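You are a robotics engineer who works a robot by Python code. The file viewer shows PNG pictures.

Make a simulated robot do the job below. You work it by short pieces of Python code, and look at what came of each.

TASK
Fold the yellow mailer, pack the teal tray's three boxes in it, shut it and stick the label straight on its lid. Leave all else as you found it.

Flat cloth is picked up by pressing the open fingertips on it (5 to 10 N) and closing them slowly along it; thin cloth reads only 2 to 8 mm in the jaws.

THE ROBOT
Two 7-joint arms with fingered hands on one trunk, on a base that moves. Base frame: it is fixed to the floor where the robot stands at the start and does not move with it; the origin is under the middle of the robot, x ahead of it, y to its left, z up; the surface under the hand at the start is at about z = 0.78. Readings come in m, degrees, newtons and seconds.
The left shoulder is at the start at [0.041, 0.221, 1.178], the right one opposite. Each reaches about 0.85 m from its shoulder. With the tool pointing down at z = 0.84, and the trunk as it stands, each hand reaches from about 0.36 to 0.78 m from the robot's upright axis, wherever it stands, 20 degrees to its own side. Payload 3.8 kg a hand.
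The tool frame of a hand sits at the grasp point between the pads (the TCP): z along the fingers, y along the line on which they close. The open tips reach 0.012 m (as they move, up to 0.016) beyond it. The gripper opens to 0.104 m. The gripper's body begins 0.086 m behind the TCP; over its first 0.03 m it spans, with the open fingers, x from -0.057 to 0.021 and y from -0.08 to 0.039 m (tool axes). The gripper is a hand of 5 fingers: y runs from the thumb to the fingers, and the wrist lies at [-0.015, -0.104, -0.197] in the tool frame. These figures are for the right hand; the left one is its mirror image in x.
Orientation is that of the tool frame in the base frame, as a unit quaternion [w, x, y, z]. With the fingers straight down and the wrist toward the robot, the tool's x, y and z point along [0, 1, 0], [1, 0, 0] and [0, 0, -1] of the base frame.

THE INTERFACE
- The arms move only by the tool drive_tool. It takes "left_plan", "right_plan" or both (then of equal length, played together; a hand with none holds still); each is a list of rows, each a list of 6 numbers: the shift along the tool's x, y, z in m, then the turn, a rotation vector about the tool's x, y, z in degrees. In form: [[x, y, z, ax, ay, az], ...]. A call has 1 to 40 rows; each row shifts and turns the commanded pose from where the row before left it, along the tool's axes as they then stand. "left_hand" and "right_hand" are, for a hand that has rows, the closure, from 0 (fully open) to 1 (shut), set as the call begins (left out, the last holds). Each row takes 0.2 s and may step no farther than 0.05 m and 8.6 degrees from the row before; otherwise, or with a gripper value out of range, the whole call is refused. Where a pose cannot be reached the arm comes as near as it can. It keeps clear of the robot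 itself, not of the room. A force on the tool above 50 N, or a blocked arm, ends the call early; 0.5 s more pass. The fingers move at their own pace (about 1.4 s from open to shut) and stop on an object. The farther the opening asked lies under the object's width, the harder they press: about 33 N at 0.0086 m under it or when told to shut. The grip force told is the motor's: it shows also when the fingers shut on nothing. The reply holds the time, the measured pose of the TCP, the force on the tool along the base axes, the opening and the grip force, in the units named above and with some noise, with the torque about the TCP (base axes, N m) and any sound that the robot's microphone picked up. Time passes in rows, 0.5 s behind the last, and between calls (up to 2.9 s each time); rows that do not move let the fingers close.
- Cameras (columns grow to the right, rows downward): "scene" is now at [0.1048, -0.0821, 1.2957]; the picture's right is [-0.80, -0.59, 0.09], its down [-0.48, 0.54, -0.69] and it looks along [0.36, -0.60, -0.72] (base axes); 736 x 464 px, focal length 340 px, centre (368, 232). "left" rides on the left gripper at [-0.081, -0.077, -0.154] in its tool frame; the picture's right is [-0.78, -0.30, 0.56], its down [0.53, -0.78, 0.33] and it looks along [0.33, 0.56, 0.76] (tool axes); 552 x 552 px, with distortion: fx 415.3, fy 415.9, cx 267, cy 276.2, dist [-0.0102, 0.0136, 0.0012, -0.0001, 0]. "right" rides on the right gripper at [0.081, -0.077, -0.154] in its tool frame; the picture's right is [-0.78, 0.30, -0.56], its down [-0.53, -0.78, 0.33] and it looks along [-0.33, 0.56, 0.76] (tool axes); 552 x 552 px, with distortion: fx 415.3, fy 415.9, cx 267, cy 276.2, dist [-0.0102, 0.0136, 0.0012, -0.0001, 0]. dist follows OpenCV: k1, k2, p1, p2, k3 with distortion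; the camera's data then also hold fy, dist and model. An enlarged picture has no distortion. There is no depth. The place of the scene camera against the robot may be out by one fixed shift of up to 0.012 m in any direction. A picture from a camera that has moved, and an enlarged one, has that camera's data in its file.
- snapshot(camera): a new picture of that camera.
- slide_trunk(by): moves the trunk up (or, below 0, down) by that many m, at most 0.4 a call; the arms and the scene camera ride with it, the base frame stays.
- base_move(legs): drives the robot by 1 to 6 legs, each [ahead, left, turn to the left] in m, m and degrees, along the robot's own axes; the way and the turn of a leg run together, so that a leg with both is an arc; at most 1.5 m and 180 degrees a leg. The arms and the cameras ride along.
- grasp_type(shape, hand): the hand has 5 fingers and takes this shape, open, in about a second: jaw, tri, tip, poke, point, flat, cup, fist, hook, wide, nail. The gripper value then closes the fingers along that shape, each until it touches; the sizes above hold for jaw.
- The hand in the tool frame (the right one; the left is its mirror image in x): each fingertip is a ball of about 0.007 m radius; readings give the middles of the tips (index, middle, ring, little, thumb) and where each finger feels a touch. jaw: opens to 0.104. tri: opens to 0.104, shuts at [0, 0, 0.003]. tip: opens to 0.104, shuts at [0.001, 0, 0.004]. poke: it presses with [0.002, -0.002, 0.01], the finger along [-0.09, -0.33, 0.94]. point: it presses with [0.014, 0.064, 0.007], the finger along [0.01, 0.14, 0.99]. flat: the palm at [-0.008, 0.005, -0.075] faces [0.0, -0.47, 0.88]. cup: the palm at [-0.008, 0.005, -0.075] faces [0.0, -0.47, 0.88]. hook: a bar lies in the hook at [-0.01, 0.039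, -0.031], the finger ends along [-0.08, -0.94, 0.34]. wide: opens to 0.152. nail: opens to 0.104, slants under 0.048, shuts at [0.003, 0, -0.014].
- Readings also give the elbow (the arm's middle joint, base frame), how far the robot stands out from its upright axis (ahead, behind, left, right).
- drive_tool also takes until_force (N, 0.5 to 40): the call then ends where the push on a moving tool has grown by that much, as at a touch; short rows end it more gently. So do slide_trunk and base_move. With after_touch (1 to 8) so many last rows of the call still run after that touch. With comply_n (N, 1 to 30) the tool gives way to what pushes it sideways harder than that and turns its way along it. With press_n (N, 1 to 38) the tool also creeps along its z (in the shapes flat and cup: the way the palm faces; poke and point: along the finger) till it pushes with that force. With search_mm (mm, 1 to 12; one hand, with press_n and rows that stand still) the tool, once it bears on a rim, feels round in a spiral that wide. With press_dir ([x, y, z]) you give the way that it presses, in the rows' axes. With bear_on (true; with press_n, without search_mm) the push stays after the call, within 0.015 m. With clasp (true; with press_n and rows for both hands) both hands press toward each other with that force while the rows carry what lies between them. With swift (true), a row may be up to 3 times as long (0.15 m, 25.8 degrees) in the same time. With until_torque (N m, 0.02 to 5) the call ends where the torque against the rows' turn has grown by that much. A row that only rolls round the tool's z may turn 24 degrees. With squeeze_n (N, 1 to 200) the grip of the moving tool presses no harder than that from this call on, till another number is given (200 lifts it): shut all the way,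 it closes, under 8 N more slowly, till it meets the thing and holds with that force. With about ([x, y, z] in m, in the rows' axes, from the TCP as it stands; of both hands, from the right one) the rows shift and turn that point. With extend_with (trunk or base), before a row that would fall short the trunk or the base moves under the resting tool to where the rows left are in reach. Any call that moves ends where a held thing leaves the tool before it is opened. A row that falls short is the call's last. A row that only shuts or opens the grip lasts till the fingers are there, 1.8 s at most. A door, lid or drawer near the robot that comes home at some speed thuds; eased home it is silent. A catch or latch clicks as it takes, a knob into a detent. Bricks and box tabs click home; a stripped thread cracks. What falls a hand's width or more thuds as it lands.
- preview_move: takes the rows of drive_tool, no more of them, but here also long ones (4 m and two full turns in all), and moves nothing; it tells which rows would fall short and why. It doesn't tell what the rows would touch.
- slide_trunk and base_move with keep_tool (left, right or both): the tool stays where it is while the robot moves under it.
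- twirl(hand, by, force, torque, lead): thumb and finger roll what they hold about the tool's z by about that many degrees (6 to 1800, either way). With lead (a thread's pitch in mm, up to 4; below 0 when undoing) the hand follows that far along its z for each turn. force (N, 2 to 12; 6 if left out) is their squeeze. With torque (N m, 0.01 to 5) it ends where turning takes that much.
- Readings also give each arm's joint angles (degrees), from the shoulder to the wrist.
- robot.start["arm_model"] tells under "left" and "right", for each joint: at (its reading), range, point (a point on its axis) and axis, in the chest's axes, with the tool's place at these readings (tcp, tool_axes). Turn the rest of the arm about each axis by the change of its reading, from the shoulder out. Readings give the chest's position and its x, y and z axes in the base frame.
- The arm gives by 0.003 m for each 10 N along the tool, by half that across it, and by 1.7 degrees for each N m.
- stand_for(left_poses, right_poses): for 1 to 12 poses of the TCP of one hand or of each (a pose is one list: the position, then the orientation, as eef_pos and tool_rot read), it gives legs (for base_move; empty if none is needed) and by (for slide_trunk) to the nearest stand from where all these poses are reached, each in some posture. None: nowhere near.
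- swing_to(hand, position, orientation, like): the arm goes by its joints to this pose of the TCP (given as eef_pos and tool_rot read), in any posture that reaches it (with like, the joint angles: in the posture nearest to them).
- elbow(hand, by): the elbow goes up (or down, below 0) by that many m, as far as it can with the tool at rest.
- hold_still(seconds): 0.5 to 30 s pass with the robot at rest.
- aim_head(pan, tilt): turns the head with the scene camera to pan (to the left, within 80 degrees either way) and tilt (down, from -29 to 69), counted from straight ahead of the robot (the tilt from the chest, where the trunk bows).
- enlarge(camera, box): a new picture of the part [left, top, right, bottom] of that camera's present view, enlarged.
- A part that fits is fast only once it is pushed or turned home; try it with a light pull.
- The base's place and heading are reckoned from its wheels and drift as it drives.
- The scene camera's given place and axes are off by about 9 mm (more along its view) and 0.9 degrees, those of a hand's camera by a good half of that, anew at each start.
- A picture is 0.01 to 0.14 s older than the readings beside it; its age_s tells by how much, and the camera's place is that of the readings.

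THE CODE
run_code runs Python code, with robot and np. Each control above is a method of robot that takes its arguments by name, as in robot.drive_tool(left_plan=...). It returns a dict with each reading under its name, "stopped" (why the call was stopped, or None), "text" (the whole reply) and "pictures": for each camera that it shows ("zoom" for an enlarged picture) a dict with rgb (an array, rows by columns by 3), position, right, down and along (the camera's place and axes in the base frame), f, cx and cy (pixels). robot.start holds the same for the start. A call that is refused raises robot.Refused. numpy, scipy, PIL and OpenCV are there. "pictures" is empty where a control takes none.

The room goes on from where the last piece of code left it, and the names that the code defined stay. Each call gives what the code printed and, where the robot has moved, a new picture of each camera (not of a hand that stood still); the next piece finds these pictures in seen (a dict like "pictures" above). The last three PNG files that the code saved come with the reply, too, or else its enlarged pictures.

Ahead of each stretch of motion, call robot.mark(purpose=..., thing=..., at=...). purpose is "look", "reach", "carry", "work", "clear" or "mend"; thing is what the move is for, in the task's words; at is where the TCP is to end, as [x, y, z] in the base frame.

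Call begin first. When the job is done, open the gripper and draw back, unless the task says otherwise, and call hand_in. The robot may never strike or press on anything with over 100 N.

Request:
begin()

```text
The code runs in /workdir/runs/start0.
time: 0.0
left_eef_pos: [0.5273, -0.013, 0.9644]
left_tool_rot: [0.0, 0.707, 0.707, 0.0]
left_ft_force: [-0.3, 0.1, 0.9]
left_wrist_torque: [-0.05, 0.0, 0.0]
left_gripper_width: 0.1035
left_grasp_force: 0.1
left_shape: jaw
left_fingertips: [[-0.0061, 0.058, 0.0033], [0.0112, 0.0593, 0.0043], [0.0276, 0.0594, 0.0001], [0.0436, 0.0568, -0.0184], [0.0001, -0.0593, 0.0022]]
left_joint angles: [50.9, 5.7, -43.4, 101.3, 9.6, -102.8, 45.1]
left_elbow: [0.2607, 0.23, 0.9827]
right_eef_pos: [0.2978, -0.439, 0.936]
right_tool_rot: [0.0, 0.707, 0.707, 0.0]
right_ft_force: [0.3, -0.1, 0.3]
right_wrist_torque: [0.03, -0.02, 0.01]
right_gripper_width: 0.1038
right_grasp_force: 0.1
right_shape: jaw
right_fingertips: [[0.0058, 0.0575, 0.0037], [-0.0105, 0.0581, 0.0041], [-0.0281, 0.0586, 0.0002], [-0.043, 0.057, -0.0195], [0.0005, -0.0589, 0.0022]]
right_joint angles: [22.5, 143.4, -60.7, 137.4, 58.2, 2.4, 54.9]
right_elbow: [-0.0062, -0.4142, 1.394]
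trunk travel left (down, up): [-0.254, 0.202]
robot x, y, heading: [0.0002, 0.003, 0.0]
stands out: [0.603, 0.316, 0.296, 0.505]
chest position: [0.0016, 0.0001, 1.1821]
chest axes: [[0.9941, 0.0, -0.1086], [0.0, 1.0, 0.0001], [0.1086, -0.0001, 0.9941]]
head pan, tilt: [-53.7, 42.4]
at 0 s; pictures: scene, right, left
```

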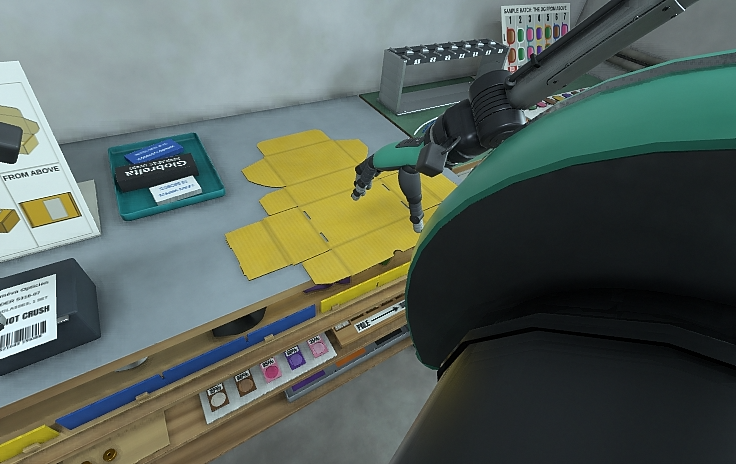

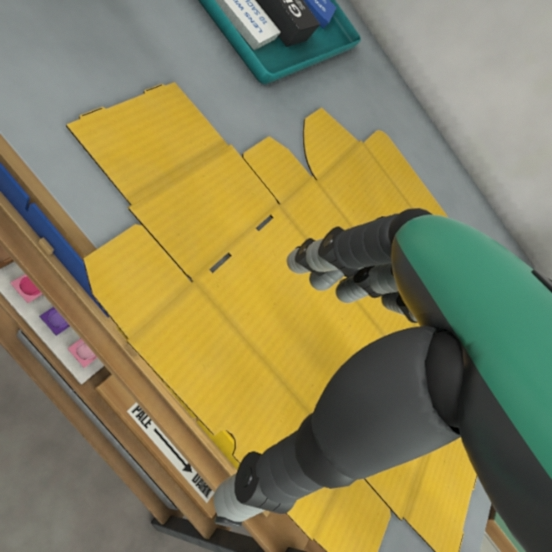

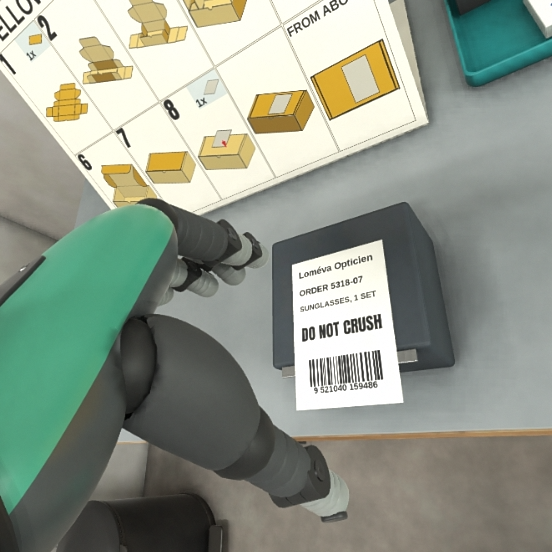

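```python
import json
st=robot.start
print(st.keys())
for k,v in st.items():
    if k not in('pictures','text'):
        print(k, v)
for c,p in st['pictures'].items():
    print(c,{k:v for k,v in p.items() if k!='rgb'})
print([m for m in dir(robot) if not m.startswith('_')])
r=robot.enlarge(camera='left',box=[0,0,276,276])
r=robot.enlarge(camera='left',box=[180,0,440,220])
r=robot.enlarge(camera='scene',box=[0,50,240,280])
```

```text
dict_keys(['stopped', 'text', 'time', 'left_eef_pos', 'left_tool_rot', 'left_ft_force', 'left_wrist_torque', 'left_gripper_width', 'left_grasp_force', 'left_shape', 'left_fingertips', 'left_joint angles', 'left_elbow', 'right_eef_pos', 'right_tool_rot', 'right_ft_force', 'right_wrist_torque', 'right_gripper_width', 'right_grasp_force', 'right_shape', 'right_fingertips', 'right_joint angles', 'right_elbow', 'trunk travel left (down, up)', 'robot x, y, heading', 'stands out', 'chest position', 'chest axes', 'head pan, tilt', 'pictures', 'arm_model'])
stopped None
time 0.0
left_eef_pos [0.5273, -0.013, 0.9644]
left_tool_rot [0.0, 0.707, 0.707, 0.0]
left_ft_force [-0.3, 0.1, 0.9]
left_wrist_torque [-0.05, 0.0, 0.0]
left_gripper_width 0.1035
left_grasp_force 0.1
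left_shape jaw
left_fingertips [[-0.0061, 0.058, 0.0033], [0.0112, 0.0593, 0.0043], [0.0276, 0.0594, 0.0001], [0.0436, 0.0568, -0.0184], [0.0001, -0.0593, 0.0022]]
left_joint angles [50.9, 5.7, -43.4, 101.3, 9.6, -102.8, 45.1]
left_elbow [0.2607, 0.23, 0.9827]
right_eef_pos [0.2978, -0.439, 0.936]
right_tool_rot [0.0, 0.707, 0.707, 0.0]
right_ft_force [0.3, -0.1, 0.3]
right_wrist_torque [0.03, -0.02, 0.01]
right_gripper_width 0.1038
right_grasp_force 0.1
right_shape jaw
right_fingertips [[0.0058, 0.0575, 0.0037], [-0.0105, 0.0581, 0.0041], [-0.0281, 0.0586, 0.0002], [-0.043, 0.057, -0.0195], [0.0005, -0.0589, 0.0022]]
right_joint angles [22.5, 143.4, -60.7, 137.4, 58.2, 2.4, 54.9]
right_elbow [-0.0062, -0.4142, 1.394]
trunk travel left (down, up) [-0.254, 0.202]
robot x, y, heading [0.0002, 0.003, 0.0]
stands out [0.603, 0.316, 0.296, 0.505]
chest position [0.0016, 0.0001, 1.1821]
chest axes [[0.9941, 0.0, -0.1086], [0.0, 1.0, 0.0001], [0.1086, -0.0001, 0.9941]]
head pan, tilt [-53.7, 42.4]
arm_model {'left': {'at': [50.89, 5.67, -43.43, 101.26, 9.62, -102.84, 45.08], 'range': [[-66.0, 170.0], [-23.0, 147.0], [-147.0, 147.0], [2.0, 144.0], [-164.0, 164.0], [-115.0, 115.0], [-172.0, 172.0]], 'point': [[0.0398, 0.1522, 0.0002], [0.0398, 0.2212, 0.0002], [0.1074, 0.2299, -0.0548], [0.2804, 0.2298, -0.1676], [0.3425, 0.1563, -0.1164], [0.4206, 0.0024, 0.0249], [0.4583, 0.0024, -0.0152]], 'axis': [[0.0, -1.0, 0.0001], [0.6307, 0.0001, 0.776], [-0.7722, -0.0988, 0.6276], [-0.3778, -0.7227, -0.5787], [-0.3502, 0.6902, -0.6333], [-0.5157, -0.7064, -0.4847], [-0.6845, -0.0005, 0.729]], 'slides': [False, False, False, False, False, False, False], 'tcp': [0.5457, -0.0125, -0.16], 'tool_axes': [[-0.0007, 1.0, 0.0], [0.9942, 0.0006, 0.108], [0.108, 0.0001, -0.9942]]}, 'right': {'at':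 [22.51, 143.39, -60.73, 137.45, 58.22, 2.41, 54.93], 'range': [[-66.0, 170.0], [-23.0, 147.0], [-147.0, 147.0], [2.0, 144.0], [-164.0, 164.0], [-115.0, 115.0], [-172.0, 172.0]], 'point': [[0.0398, -0.152, 0.0003], [0.0398, -0.221, 0.0003], [0.0128, -0.2732, 0.0652], [-0.0308, -0.4158, 0.2081], [0.0472, -0.4466, 0.1385], [0.1959, -0.4543, -0.0276], [0.2336, -0.4543, -0.0677]], 'axis': [[0.0, -1.0, 0.0001], [-0.9237, 0.0, -0.3831], [-0.3075, -0.5963, 0.7416], [0.6941, 0.3925, 0.6034], [0.6667, -0.0343, -0.7445], [0.5964, -0.5745, 0.5606], [0.6849, 0.0, -0.7287]], 'slides': [False, False, False, False, False, False, False], 'tcp': [0.3211, -0.4393, -0.2124], 'tool_axes': [[0.0, 1.0, 0.0], [0.9941, 0.0, 0.1084], [0.1084, 0.0, -0.9941]]}}
scene {'position': array([ 0.1048, -0.0821,  1.2957]), 'right': array([-0.8011, -0.5921,  0.0875]), 'down': array([-0.4768,  0.543 , -0.6912]), 'along': array([ 0.3618, -0.5955, -0.7173]), 'f': 339.9, 'cx': 368.0, 'cy': 232.0, 'age_s': 0.019}
right {'position': array([ 0.2216, -0.359 ,  1.091 ]), 'right': array([ 0.2952, -0.7764,  0.5569]), 'down': array([-0.7773, -0.534 , -0.3325]), 'along': array([ 0.5555, -0.3347, -0.7611]), 'f': 415.3, 'cx': 267.0, 'cy': 276.2, 'fy': 415.9, 'dist': array([-0.0102,  0.0136,  0.0012, -0.0001,  0.    ]), 'model': 'radial', 'age_s': 0.045}
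left {'position': array([ 0.4496, -0.0937,  1.1171]), 'right': array([-0.2961, -0.7766, -0.5561]), 'down': array([-0.7774,  0.5342, -0.3321]), 'along': array([ 0.555 ,  0.3339, -0.762 ]), 'f': 415.3, 'cx': 267.0, 'cy': 276.2, 'fy': 415.9, 'dist': array([-0.0102,  0.0136,  0.0012, -0.0001,  0.    ]), 'model': 'radial', 'age_s': 0.022}
['Refused', 'start']
at 0 s; pictures: 002_zoom.png, 003_zoom.png, 004_zoom.png
```

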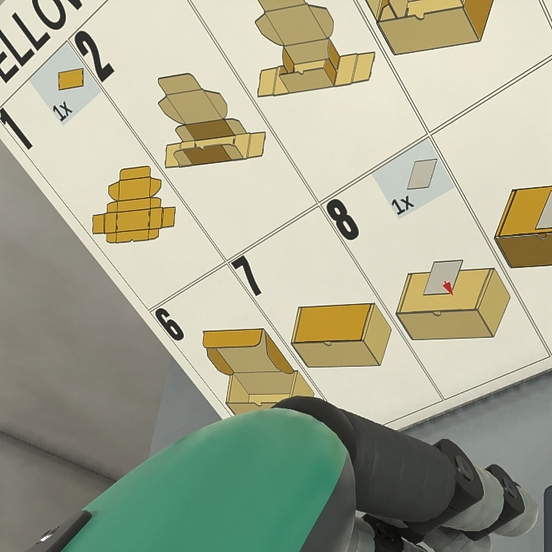

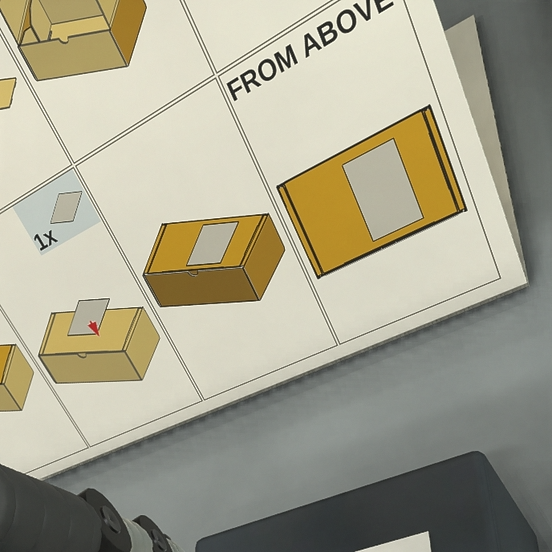

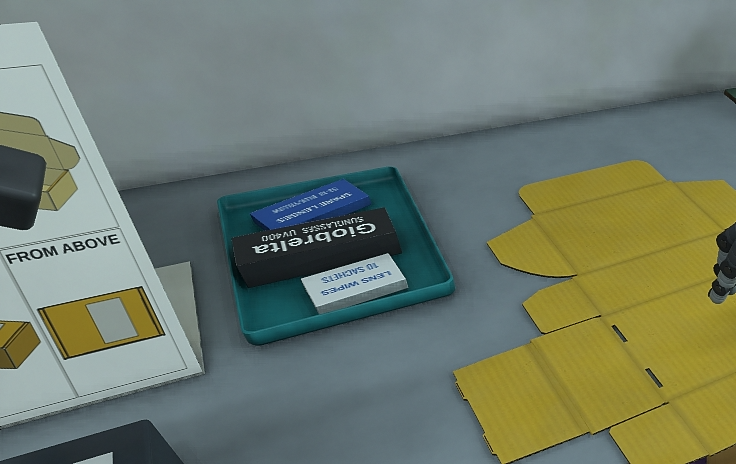

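```python
import cv2, numpy as np
from PIL import Image
from scipy.spatial.transform import Rotation as Rot
np.set_printoptions(precision=4,suppress=True,linewidth=160)
def ray(p,u,v):
    if 'dist' in p and p.get('dist') is not None:
        K=np.array([[p['f'],0,p['cx']],[0,p.get('fy',p['f']),p['cy']],[0,0,1]])
        x,y=cv2.undistortPoints(np.array([[[u,v]]],float),K,np.array(p['dist'],float))[0,0]
    else:
        x,y=(u-p['cx'])/p['f'],(v-p['cy'])/p['f']
    d=np.array(p['along'])+x*np.array(p['right'])+y*np.array(p['down'])
    return d/np.linalg.norm(d)
def onz(p,u,v,z):
    d=ray(p,u,v); o=np.array(p['position'])
    return o+d*(z-o[2])/d[2]
def proj(p,X):
    X=np.atleast_2d(np.array(X,float))-np.array(p['position'])
    a=X@np.array(p['along']); x=X@np.array(p['right'])/a; y=X@np.array(p['down'])/a
    if 'dist' in p and p.get('dist') is not None:
        k1,k2,p1,p2,k3=p['dist']; r2=x*x+y*y
        s=1+k1*r2+k2*r2*r2
        x,y=x*s+2*p1*x*y+p2*(r2+2*x*x), y*s+p1*(r2+2*y*y)+2*p2*x*y
    return np.c_[p['cx']+p['f']*x, p['cy']+p.get('fy',p['f'])*y]
def tri(obs):
    A=np.zeros((3,3));b=np.zeros(3)
    for p,u,v in obs:
        d=ray(p,u,v);M=np.eye(3)-np.outer(d,d);A+=M;b+=M@np.array(p['position'])
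    X=np.linalg.solve(A,b)
    return X,[np.linalg.norm(np.cross(X-np.array(p['position']),ray(p,u,v))) for p,u,v in obs]
def save(img,name): Image.fromarray(np.ascontiguousarray(img)).save(name)
P0=dict(robot.start['pictures'])
robot.mark(purpose='look',thing='instruction sheet',at=[0.5273,-0.013,0.9644])
r=robot.aim_head(pan=-12,tilt=30)
print(r['text'])
```

```text
time: 1.5
left_eef_pos: [0.5273, -0.013, 0.9644]
left_tool_rot: [0.0, 0.707, 0.707, 0.0]
left_ft_force: [0.2, -0.5, 0.0]
left_wrist_torque: [0.02, 0.02, -0.02]
left_gripper_width: 0.1035
left_grasp_force: 0.0
left_shape: jaw
left_fingertips: [[-0.0061, 0.058, 0.0033], [0.0112, 0.0593, 0.0043], [0.0276, 0.0594, 0.0001], [0.0436, 0.0568, -0.0184], [0.0001, -0.0593, 0.0022]]
left_joint angles: [50.9, 5.7, -43.4, 101.3, 9.6, -102.8, 45.1]
left_elbow: [0.2607, 0.23, 0.9827]
right_eef_pos: [0.2978, -0.4389, 0.936]
right_tool_rot: [0.0, 0.707, 0.707, 0.0]
right_ft_force: [0.2, 0.8, 0.5]
right_wrist_torque: [0.02, 0.03, -0.03]
right_gripper_width: 0.1038
right_grasp_force: 0.0
right_shape: jaw
right_fingertips: [[0.0058, 0.0575, 0.0037], [-0.0105, 0.0581, 0.0041], [-0.0281, 0.0586, 0.0002], [-0.043, 0.057, -0.0195], [0.0005, -0.0589, 0.0022]]
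right_joint angles: [22.5, 143.4, -60.7, 137.4, 58.2, 2.4, 54.9]
right_elbow: [-0.0062, -0.4142, 1.394]
trunk travel left (down, up): [-0.254, 0.202]
robot x, y, heading: [0.0002, 0.003, 0.0]
stands out: [0.603, 0.316, 0.296, 0.505]
chest position: [0.0015, 0.0001, 1.1821]
chest axes: [[0.9941, 0.0, -0.1086], [0.0, 1.0, 0.0001], [0.1086, -0.0001, 0.9941]]
head pan, tilt: [-12.0, 30.1]
at 1 s; pictures: scene
```

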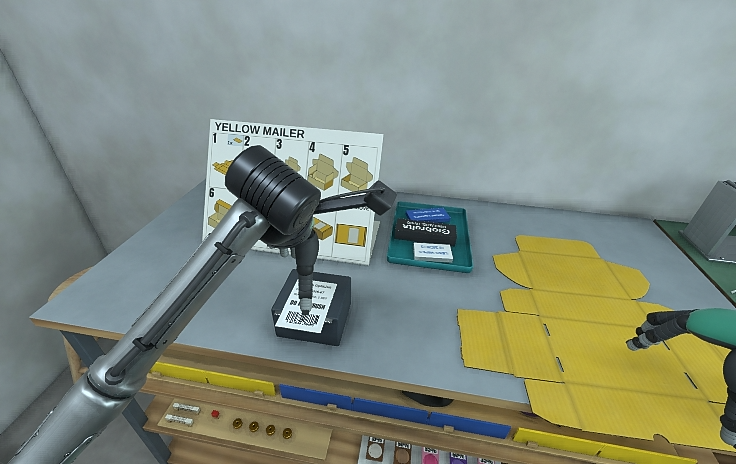

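```python
S1=seen['scene']
print({k:v for k,v in S1.items() if k!='rgb'})
Z1=robot.enlarge(camera='scene',box=[270,130,390,205])['pictures']['zoom']
Z2=robot.enlarge(camera='scene',box=[375,190,495,280])['pictures']['zoom']
Z3=robot.enlarge(camera='scene',box=[440,220,736,464])['pictures']['zoom']
for z in(Z1,Z2,Z3): print(z['rgb'].shape,{k:v for k,v in z.items() if k!='rgb'})
```

```text
{'position': array([ 0.1562, -0.0235,  1.3131]), 'right': array([-0.2074, -0.978 ,  0.0226]), 'down': array([-0.5813,  0.1047, -0.8069]), 'along': array([ 0.7868, -0.1805, -0.5903]), 'f': 339.9, 'cx': 368.0, 'cy': 232.0, 'age_s': 0.049}
(464, 736, 3) {'position': array([ 0.1562, -0.0235,  1.3131]), 'right': array([-0.2074, -0.978 ,  0.0226]), 'down': array([-0.5813,  0.1047, -0.8069]), 'along': array([ 0.7868, -0.1805, -0.5903]), 'f': 2085.0, 'cx': 601.1, 'cy': 627.6, 'age_s': 0.049}
(464, 736, 3) {'position': array([ 0.1562, -0.0235,  1.3131]), 'right': array([-0.2074, -0.978 ,  0.0226]), 'down': array([-0.5813,  0.1047, -0.8069]), 'along': array([ 0.7868, -0.1805, -0.5903]), 'f': 1752.6, 'cx': 22.6, 'cy': 216.5, 'age_s': 0.049}
(464, 736, 3) {'position': array([ 0.1562, -0.0235,  1.3131]), 'right': array([-0.2074, -0.978 ,  0.0226]), 'down': array([-0.5813,  0.1047, -0.8069]), 'along': array([ 0.7868, -0.1805, -0.5903]), 'f': 646.5, 'cx': 36.2, 'cy': 22.8, 'age_s': 0.049}
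at 1 s; pictures: 007_zoom.png, 008_zoom.png, 009_zoom.png
```

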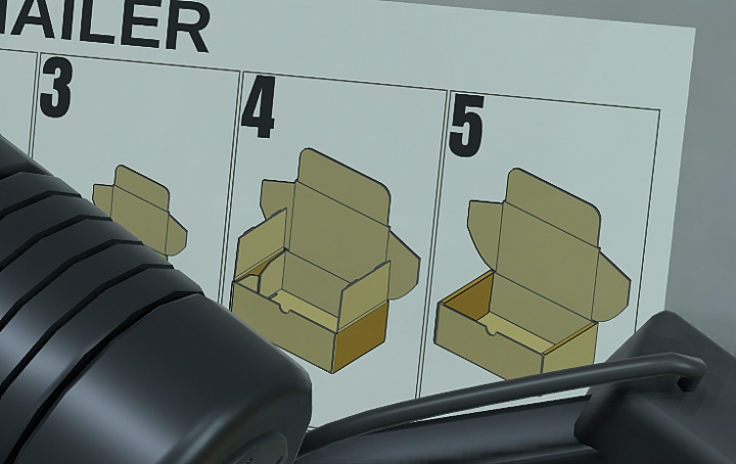

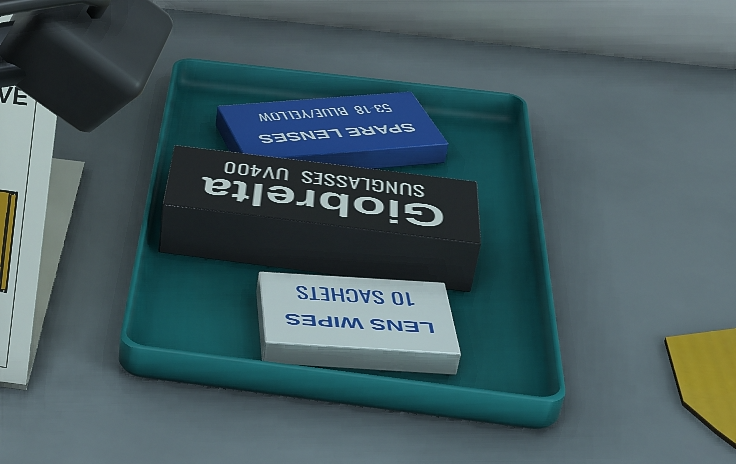

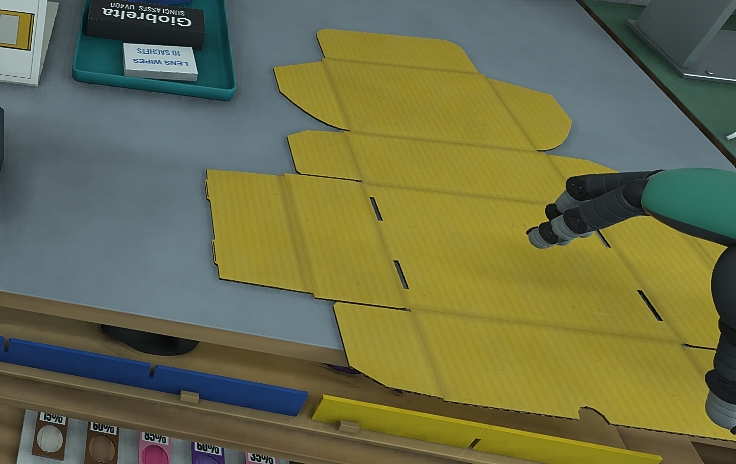

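```python
def ortho(p,x0,x1,y0,y1,z,res=0.001,R=np.eye(2),o=np.zeros(2),grid=0.05):
    # picture: up = +a (x), left = +b (y)
    A=np.arange(x1,x0,-res);B=np.arange(y1,y0,-res)
    aa,bb=np.meshgrid(A,B,indexing='ij')
    xy=np.c_[aa.ravel(),bb.ravel()]@R.T+o
    X=np.c_[xy,np.full(len(xy),z)]
    uv=proj(p,X).astype(np.float32)
    img=cv2.remap(p['rgb'],uv[:,0].reshape(aa.shape),uv[:,1].reshape(aa.shape),cv2.INTER_CUBIC)
    img=np.ascontiguousarray(img)
    if grid:
        for a in np.arange(np.ceil(x0/grid)*grid,x1,grid):
            i=int(round((x1-a)/res)); cv2.line(img,(0,i),(12,i),(255,0,0),1); cv2.putText(img,'%.2f'%a,(14,i+4),0,0.35,(255,0,0),1)
            for b in np.arange(np.ceil(y0/grid)*grid,y1,grid):
                j=int(round((y1-b)/res)); cv2.drawMarker(img,(j,i),(255,0,0),cv2.MARKER_CROSS,5,1)
        for b in np.arange(np.ceil(y0/grid)*grid,y1,grid):
            j=int(round((y1-b)/res)); cv2.putText(img,'%.2f'%b,(j-14,12),0,0.35,(255,0,0),1)
    return img
save(ortho(S1,0.15,0.95,-0.8,0.2,0.78),'o1.png')
save(ortho(P0['scene'],0.15,0.95,-0.8,0.2,0.78),'o2.png')
save(ortho(P0['right'],0.15,0.95,-0.8,0.2,0.78),'o3.png')
```

```text
at 1 s; pictures: o1.png, o2.png, o3.png
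```

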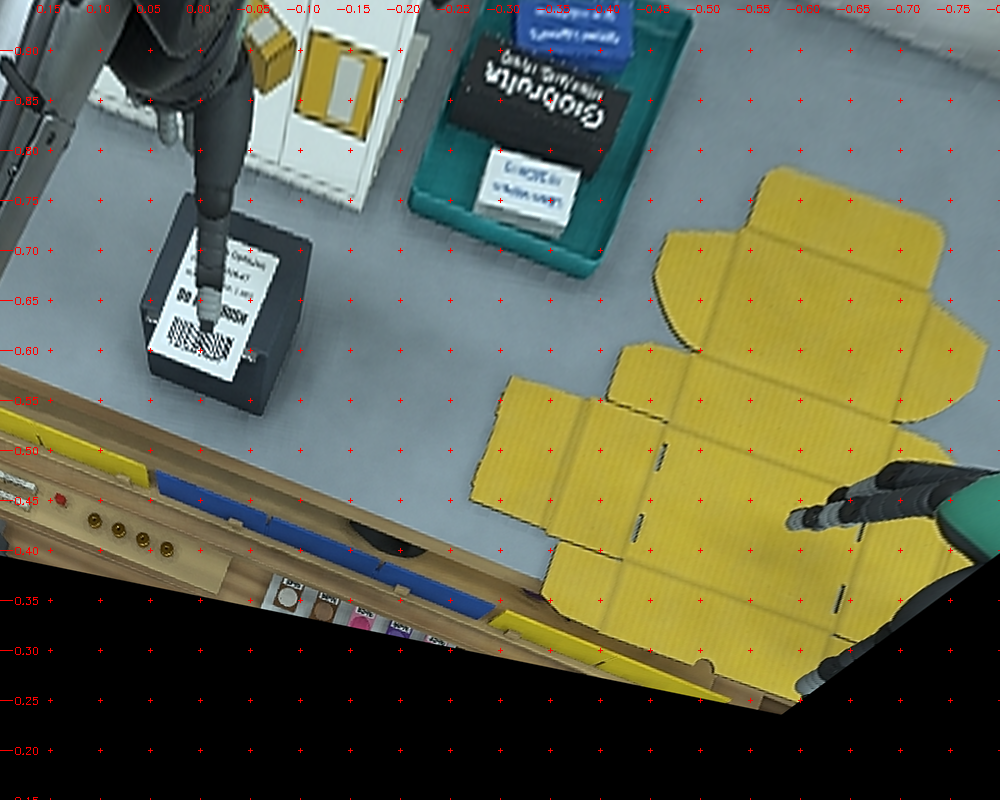

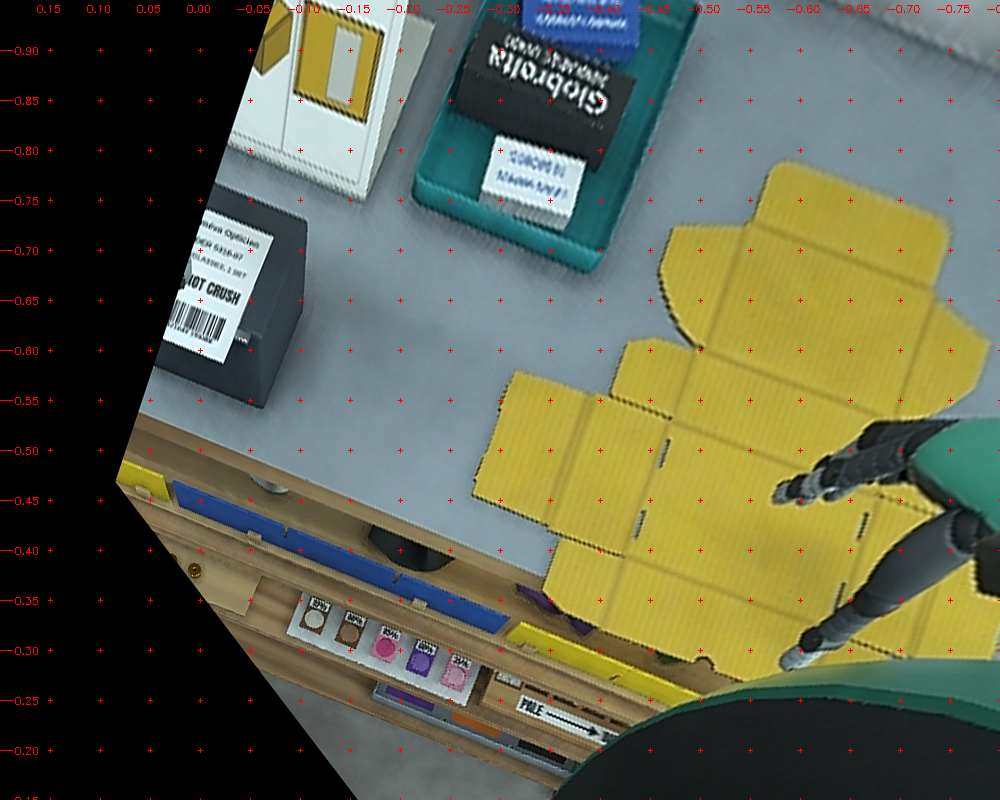

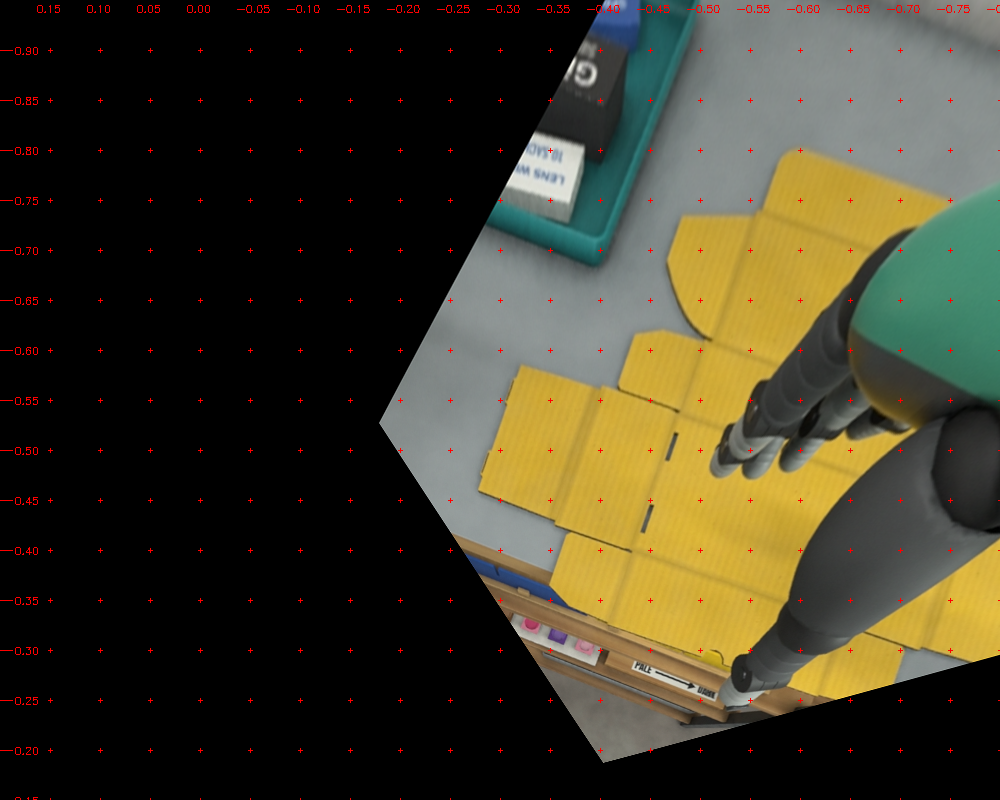

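```python
ZA=robot.enlarge(camera='right',box=[50,70,210,230])['pictures']['zoom']
ZB=robot.enlarge(camera='right',box=[230,90,410,270])['pictures']['zoom']
ZC=robot.enlarge(camera='scene',box=[450,290,570,390])['pictures']['zoom']
```

```text
at 1 s; pictures: 010_zoom.png, 011_zoom.png, 012_zoom.png
```

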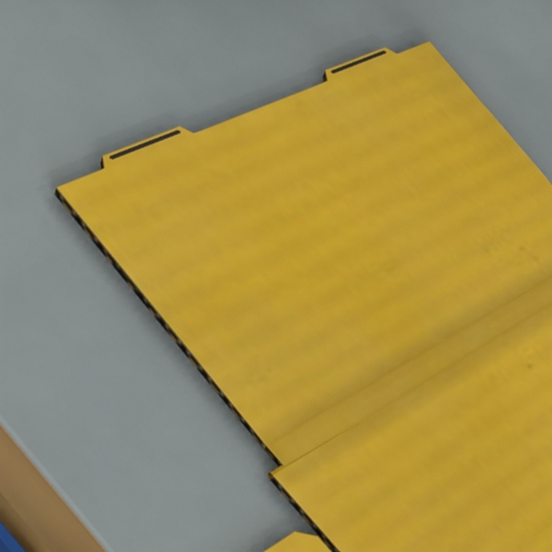

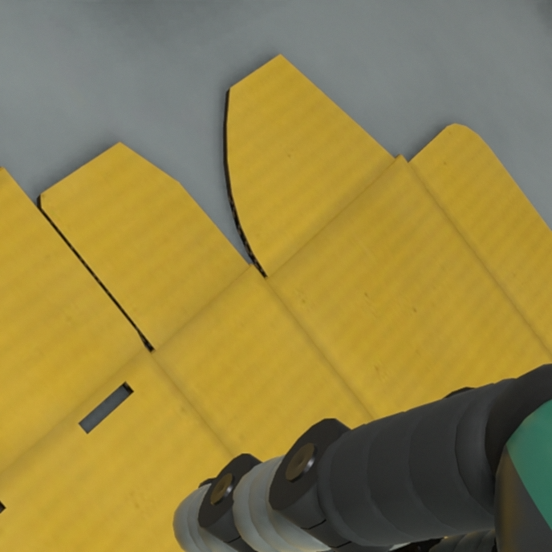

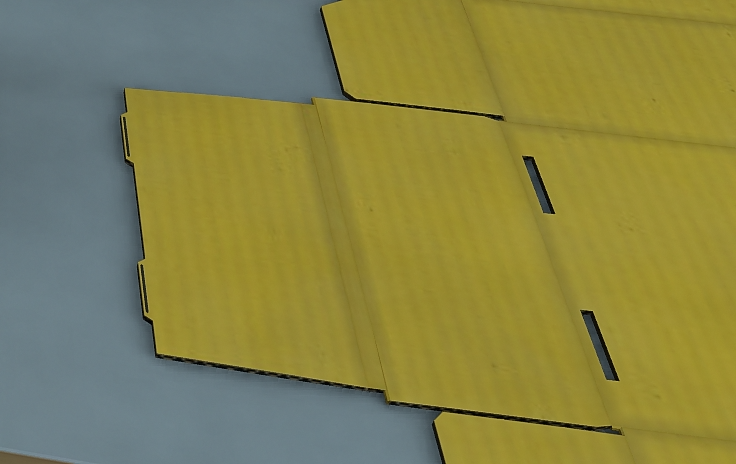

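```python
pts={'inner near tip':[(ZA,56,187),(ZC,157,354)],'inner far tip':[(ZA,430,42),(ZC,125,88)],'outer near top':[(ZA,270,474),(ZC,387,401)],
'slotfar a':[(ZB,126,381),(ZC,523,156)],'slotfar b':[(ZB,86,434),(ZC,554,213)],'ear corner':[(ZB,120,143),(ZC,321,8)],
'wing tip':[(ZB,281,54),(Z3,275,68)],'wing 2':[(ZB,230,88),(Z3,279,91)],'lid corner':[(ZB,402,156),(Z3,323,60)],'back-base corner':[(ZB,152,350),(ZC,502,120)]}
for k,o in pts.items():
    X,e=tri(o); print(k,X,np.round(e,4))
r=robot.aim_head(pan=-45,tilt=66)
```

```text
inner near tip [ 0.4598 -0.2754  0.7728] [0.0049 0.0049]
inner far tip [ 0.5848 -0.3191  0.774 ] [0.0055 0.0055]
outer near top [ 0.4263 -0.353   0.7705] [0.0048 0.0048]
slotfar a [ 0.5153 -0.4724  0.776 ] [0.0058 0.0058]
slotfar b [ 0.4874 -0.4679  0.7738] [0.0053 0.0053]
ear corner [ 0.613  -0.4328  0.7749] [0.0064 0.0064]
wing tip [ 0.723  -0.4773  0.7803] [0.0067 0.0067]
wing 2 [ 0.6863 -0.4638  0.7752] [0.0067 0.0067]
lid corner [ 0.7262 -0.5497  0.781 ] [0.0075 0.0075]
back-base corner [ 0.5359 -0.477   0.7748] [0.0063 0.0063]
at 3 s; pictures: scene
```

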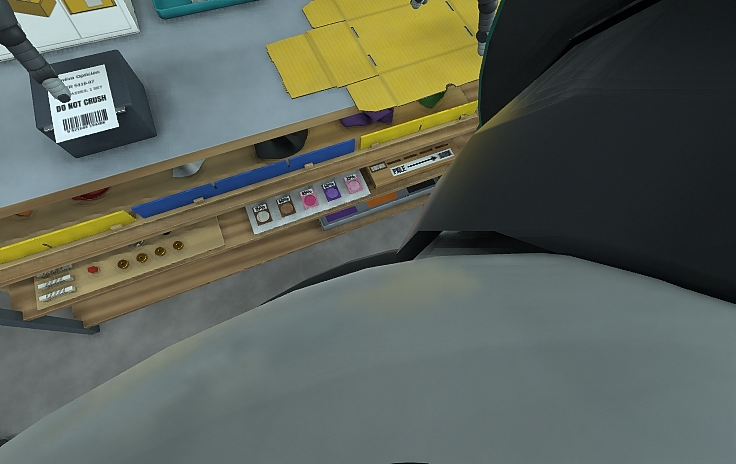

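```python
S2=seen['scene']
th=np.radians(-20); RT=np.array([[np.cos(th),-np.sin(th)],[np.sin(th),np.cos(th)]])
def T(X): 
    X=np.array(X,float); return np.r_[RT.T@X[:2],X[2:]]
for k,o in {'clip':[(P0['right'],45,245),(S2,323,163),(S1,471,428),(P0['scene'],276,334)],
 'pink':[(P0['right'],82,352),(S2,353,185),(P0['scene'],318,348)],
 'card corner':[(P0['right'],82,384),(S2,368,193),(P0['scene'],335,356)]}.items():
    X,e=tri(o); print(k,T(X),np.round(e,4))
print('leg foot',T(onz(S2,98,332,0.0)))
print('table edge',T(onz(S2,0,207,0.777)),T(onz(S2,355,106,0.777)),T(onz(S1,30,318,0.777)),T(onz(S1,530,404,0.777)))
print('table edge L',T(onz(P0['left'],300,436,0.777)),T(onz(P0['left'],551,429,0.777)))
print('floor rail',T(onz(P0['right'],153,522,0.02)),T(onz(P0['right'],240,550,0.02)))
ZD=robot.enlarge(camera='left',box=[250,180,490,420])['pictures']['zoom']
ZE=robot.enlarge(camera='scene',box=[10,40,190,170])['pictures']['zoom']
ZF=robot.enlarge(camera='left',box=[40,20,200,180])['pictures']['zoom']
```

```text
clip [ 0.5021 -0.135   0.5916] [0.015  0.0154 0.0112 0.0143]
pink [ 0.552  -0.2494  0.2862] [0.0005 0.0044 0.0043]
card corner [ 0.5271 -0.2953  0.2327] [0.0017 0.0053 0.0058]
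leg foot [0.5065 0.6976 0.    ]
table edge [0.4859 0.346  0.777 ] [ 0.4633 -0.1995  0.777 ] [0.4928 0.726  0.777 ] [ 0.4658 -0.1983  0.777 ]
table edge L [0.4747 0.2581 0.777 ] [0.4717 0.0715 0.777 ]
floor rail [ 0.489  -0.6526  0.02  ] [ 0.5848 -0.8822  0.02  ]
at 3 s; pictures: 015_zoom.png, 016_zoom.png, 017_zoom.png
```

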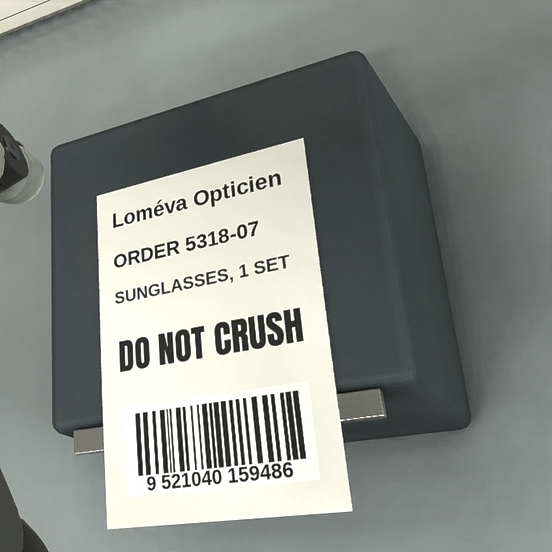

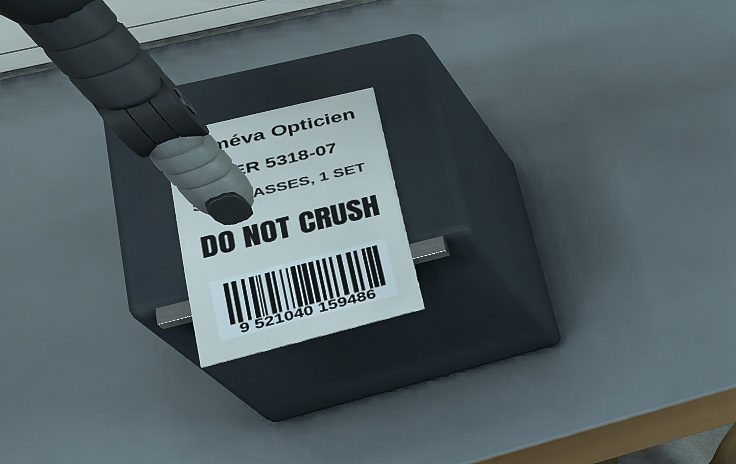

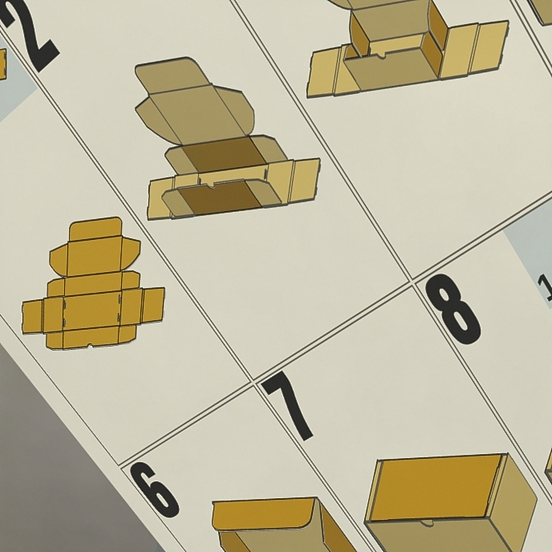

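```python
from scipy.optimize import least_squares
AM=robot.start['arm_model']
def fk_chest(hand,q,full=False):
    m=AM[hand]; R=np.eye(3); t=np.zeros(3); pts=[]; axs=[]
    for i in range(7):
        p=np.array(m['point'][i]); a=np.array(m['axis'][i]); a=a/np.linalg.norm(a)
        pts.append(R@p+t); axs.append(R@a)
        Ri=Rot.from_rotvec(a*np.radians(q[i]-m['at'][i])).as_matrix()
        t=R@(p-Ri@p)+t; R=R@Ri
    P=R@np.array(m['tcp'])+t; M=R@np.array(m['tool_axes']).T
    return (P,M,np.array(pts),np.array(axs)) if full else (P,M)
for h in('left','right'):
    P,M,pts,axs=fk_chest(h,np.zeros(7),True); print(h,P,'\n',M,'\n',pts,'\n',axs)
    P,M,pts,axs=fk_chest(h,AM[h]['at'],True); print('in tool',(pts[4:]-P)@M, axs[6]@M)
a=robot.enlarge(camera='left',box=[150,190,290,330])['pictures']['zoom']
b=robot.enlarge(camera='left',box=[250,420,370,540])['pictures']['zoom']
c=robot.enlarge(camera='right',box=[200,430,310,540])['pictures']['zoom']
```

```text
left [ 0.0046  0.2063 -0.8401] 
 [[-0.0001  0.7987 -0.6018]
 [ 1.     -0.     -0.    ]
 [-0.     -0.6018 -0.7987]] 
 [[ 0.0398  0.1522  0.0002]
 [ 0.0398  0.2212  0.0002]
 [ 0.0398  0.2212 -0.0874]
 [ 0.0695  0.2213 -0.2918]
 [ 0.0399  0.2212 -0.3967]
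 [ 0.04    0.2213 -0.6197]
 [ 0.04    0.2213 -0.6747]] 
 [[ 0.     -1.      0.0001]
 [ 1.      0.      0.0001]
 [-0.0001  0.      1.    ]
 [ 0.     -1.     -0.    ]
 [-0.0001 -0.      1.    ]
 [ 0.     -1.     -0.    ]
 [-0.     -0.      1.    ]]
in tool [[ 0.1689 -0.1972 -0.0653]
 [ 0.015  -0.1044 -0.1973]
 [ 0.015  -0.0712 -0.1534]] [-0.     -0.6018 -0.7987]
right [ 0.0045 -0.2062 -0.84  ] 
 [[-0.      0.7987 -0.6017]
 [ 1.     -0.0001 -0.0002]
 [-0.0002 -0.6017 -0.7987]] 
 [[ 0.0398 -0.152   0.0003]
 [ 0.0398 -0.221   0.0003]
 [ 0.0397 -0.221  -0.0873]
 [ 0.0694 -0.221  -0.2916]
 [ 0.0398 -0.2211 -0.3965]
 [ 0.0398 -0.2211 -0.6196]
 [ 0.0398 -0.2212 -0.6746]] 
 [[ 0.     -1.      0.0001]
 [-1.      0.     -0.0003]
 [ 0.0003 -0.0001 -1.    ]
 [-0.     -1.      0.0001]
 [ 0.0003 -0.0002 -1.    ]
 [ 0.0001 -1.      0.0002]
 [ 0.0002 -0.0002 -1.    ]]
in tool [[-0.0073 -0.2342 -0.3785]
 [-0.015  -0.1044 -0.1973]
 [-0.015  -0.0713 -0.1533]] [0.     0.6018 0.7986]
at 3 s; pictures: 018_zoom.png, 019_zoom.png, 020_zoom.png
```

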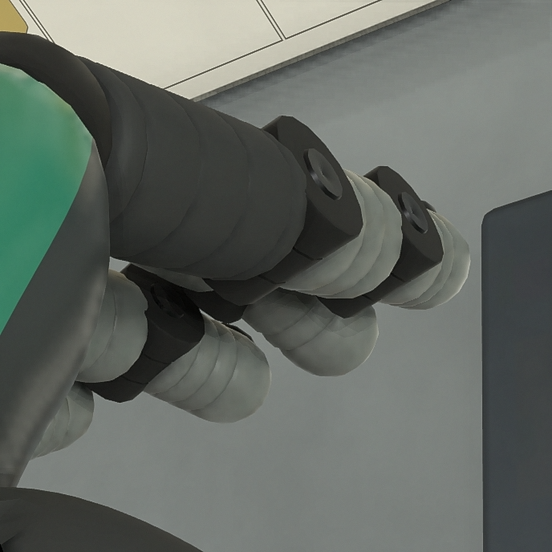

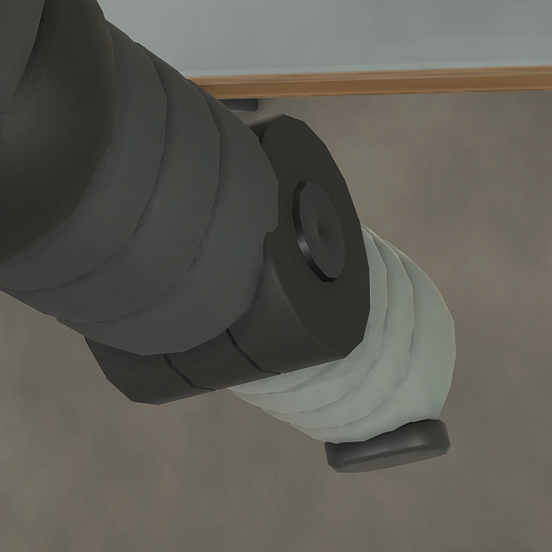

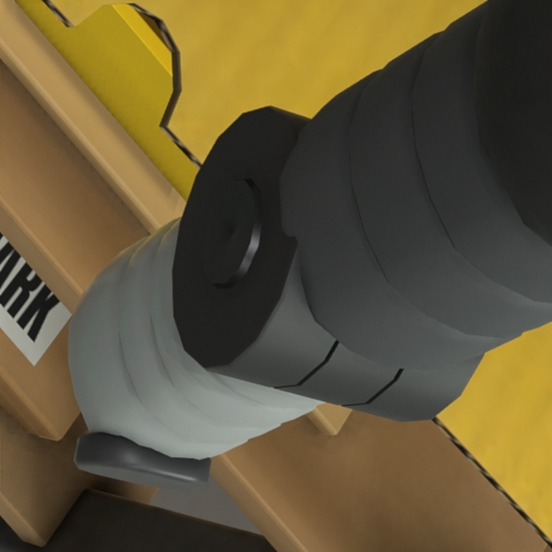

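```python
ST=dict(robot.start)
def upd(r):
    global ST
    ST.update({k:v for k,v in r.items() if k!='pictures'}); return r
upd(r)
def q2R(q): return Rot.from_quat([q[1],q[2],q[3],q[0]]).as_matrix()
def R2q(R):
    q=Rot.from_matrix(R).as_quat(); return [float(q[3]),float(q[0]),float(q[1]),float(q[2])]
def pose(h): return np.array(ST[h+'_eef_pos'],float), q2R(ST[h+'_tool_rot'])
Rz=lambda d: Rot.from_euler('z',d,degrees=True).as_matrix()
Ry=lambda d: Rot.from_euler('y',d,degrees=True).as_matrix()
Rx=lambda d: Rot.from_euler('x',d,degrees=True).as_matrix()
DOWN=np.array([[0,1,0],[1,0,0],[0,0,-1.]]).T
def ori(yaw,pitch=0,roll=0):
    # yaw about z; pitch>0: fingers point forward (wrist lower); roll>0: fingers point to the left of the heading
    return Rz(yaw)@Ry(-pitch)@Rx(roll)@DOWN
def chest(): return np.array(ST['chest position'],float), np.array(ST['chest axes'],float).T
def fk(h,q,ch=None):
    c,C=ch or chest(); P,M,pts,axs=fk_chest(h,q,True); return c+C@P, C@M, pts@C.T+c
LO=np.array(AM['left']['range'])[:,0]; HI=np.array(AM['left']['range'])[:,1]
QN=np.array([25,30,-30,85,20,-60,30.])
def ik(h,P,R,q0=None,ch=None,w=2e-5,qn=None):
    q0=np.array(QN if q0 is None else q0,float); qn=q0 if qn is None else np.array(qn,float)
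    def f(q):
        p,M,_=fk(h,q,ch)
        return np.r_[p-P,0.2*Rot.from_matrix(M@R.T).as_rotvec(),w*(q-qn)]
    s=least_squares(f,np.clip(q0,LO+3.1,HI-3.1),bounds=(LO+3,HI-3),x_scale=50.,max_nfev=60)
    e=f(s.x); return s.x,np.linalg.norm(e[:3]),np.degrees(np.linalg.norm(e[3:6])/0.2)
for yaw in(0,30,60):
    q,e,ea=ik('right',np.array([0.42,-0.2,0.94]),ori(yaw,10)); print(yaw,q.round(0),round(e,4),round(ea,1),fk('right',q)[2][3])
pv=robot.preview_move(left_plan=[[0,0.3,0.17,0,0,0]]); print(pv['text'] if 'text' in pv else pv)
print(robot.stand_for(left_poses=[[0.92,-0.37,0.80]+R2q(ori(-20))]))
```

```text
0 [ 11.  43. -13. 141.  21. -88.  39.] 0.01 2.1 [ 0.0885 -0.4137  0.9619]
30 [  1.  48.   3. 138.  52. -70.   6.] 0.0 0.0 [ 0.0525 -0.4383  0.9813]
60 [ 11.  41.   4. 124.  77. -82. -32.] 0.0 0.0 [ 0.0869 -0.4154  0.9631]
left hand would fall short: row 1 (row 1: the arm is stretched; short by 0.128 m and 0.0 degrees; the last pose is in reach with the trunk moved by -0.25 m; with extend_with the robot looks for a place from which the rows are in reach)
left fingertips at the last pose, as now bent (base frame): [[0.885, -0.018, 0.791], [0.886, -0.001, 0.79], [0.887, 0.016, 0.794], [0.884, 0.031, 0.813], [0.768, -0.012, 0.792]]
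{'stopped': None, 'text': 'legs: [[0.15, -0.075, 0.0], [0.0, 0.0, -60.0]]\nby: -0.2', 'legs': [[0.15, -0.075, 0.0], [0.0, 0.0, -60.0]], 'by': -0.2, 'pictures': {}}
at 3 s; pictures: scene
```

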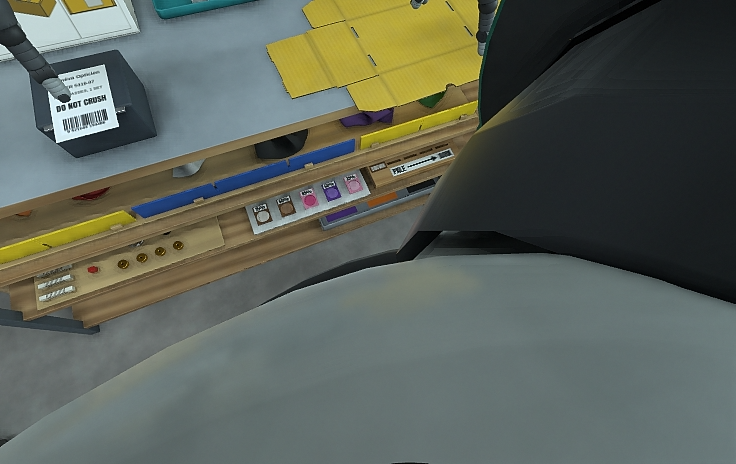

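```python
Pt=np.array([0.43,-0.24,0.95]); Rt=ori(40,10)
q,e,ea=ik('right',Pt,Rt); print(q.round(0),e,ea)
robot.mark(purpose='reach',thing='yellow mailer',at=Pt.tolist())
r=upd(robot.swing_to(hand='right',position=Pt.tolist(),orientation=R2q(Rt),like=q.tolist()))
print(r['stopped'],r['right_eef_pos'],r['right_joint angles'],r['stands out'],r['chest position'])
r=upd(robot.aim_head(pan=-80,tilt=38))
```

```text
[  4.  42.  12. 129.  66. -78. -16.] 1.2243131697126623e-05 0.0037325002343194013
None [0.4309, -0.2402, 0.9493] [3.1, 42.8, 11.9, 129.4, 66.4, -76.8, -15.7] [0.603, 0.316, 0.296, 0.5] [0.0016, 0.0001, 1.1823]
at 8 s; pictures: scene, right
```

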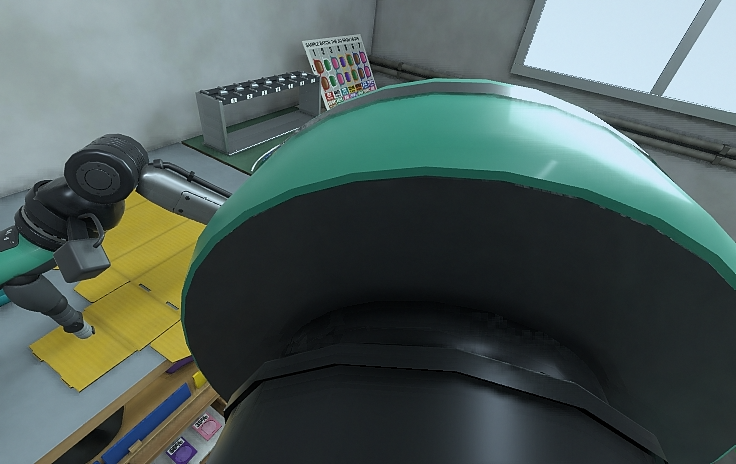

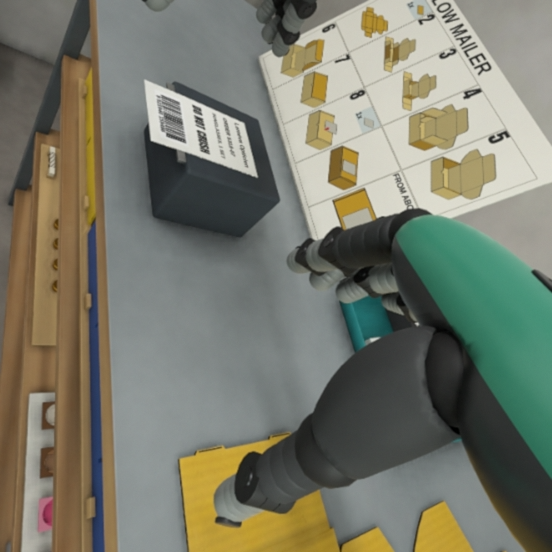

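```python
R1=seen['right']
Za=robot.enlarge(camera='right',box=[260,10,400,150])['pictures']['zoom']
Zb=robot.enlarge(camera='right',box=[380,70,520,210])['pictures']['zoom']
Zc=robot.enlarge(camera='right',box=[170,400,322,552])['pictures']['zoom']
```

```text
at 8 s; pictures: 027_zoom.png, 028_zoom.png, 029_zoom.png
```

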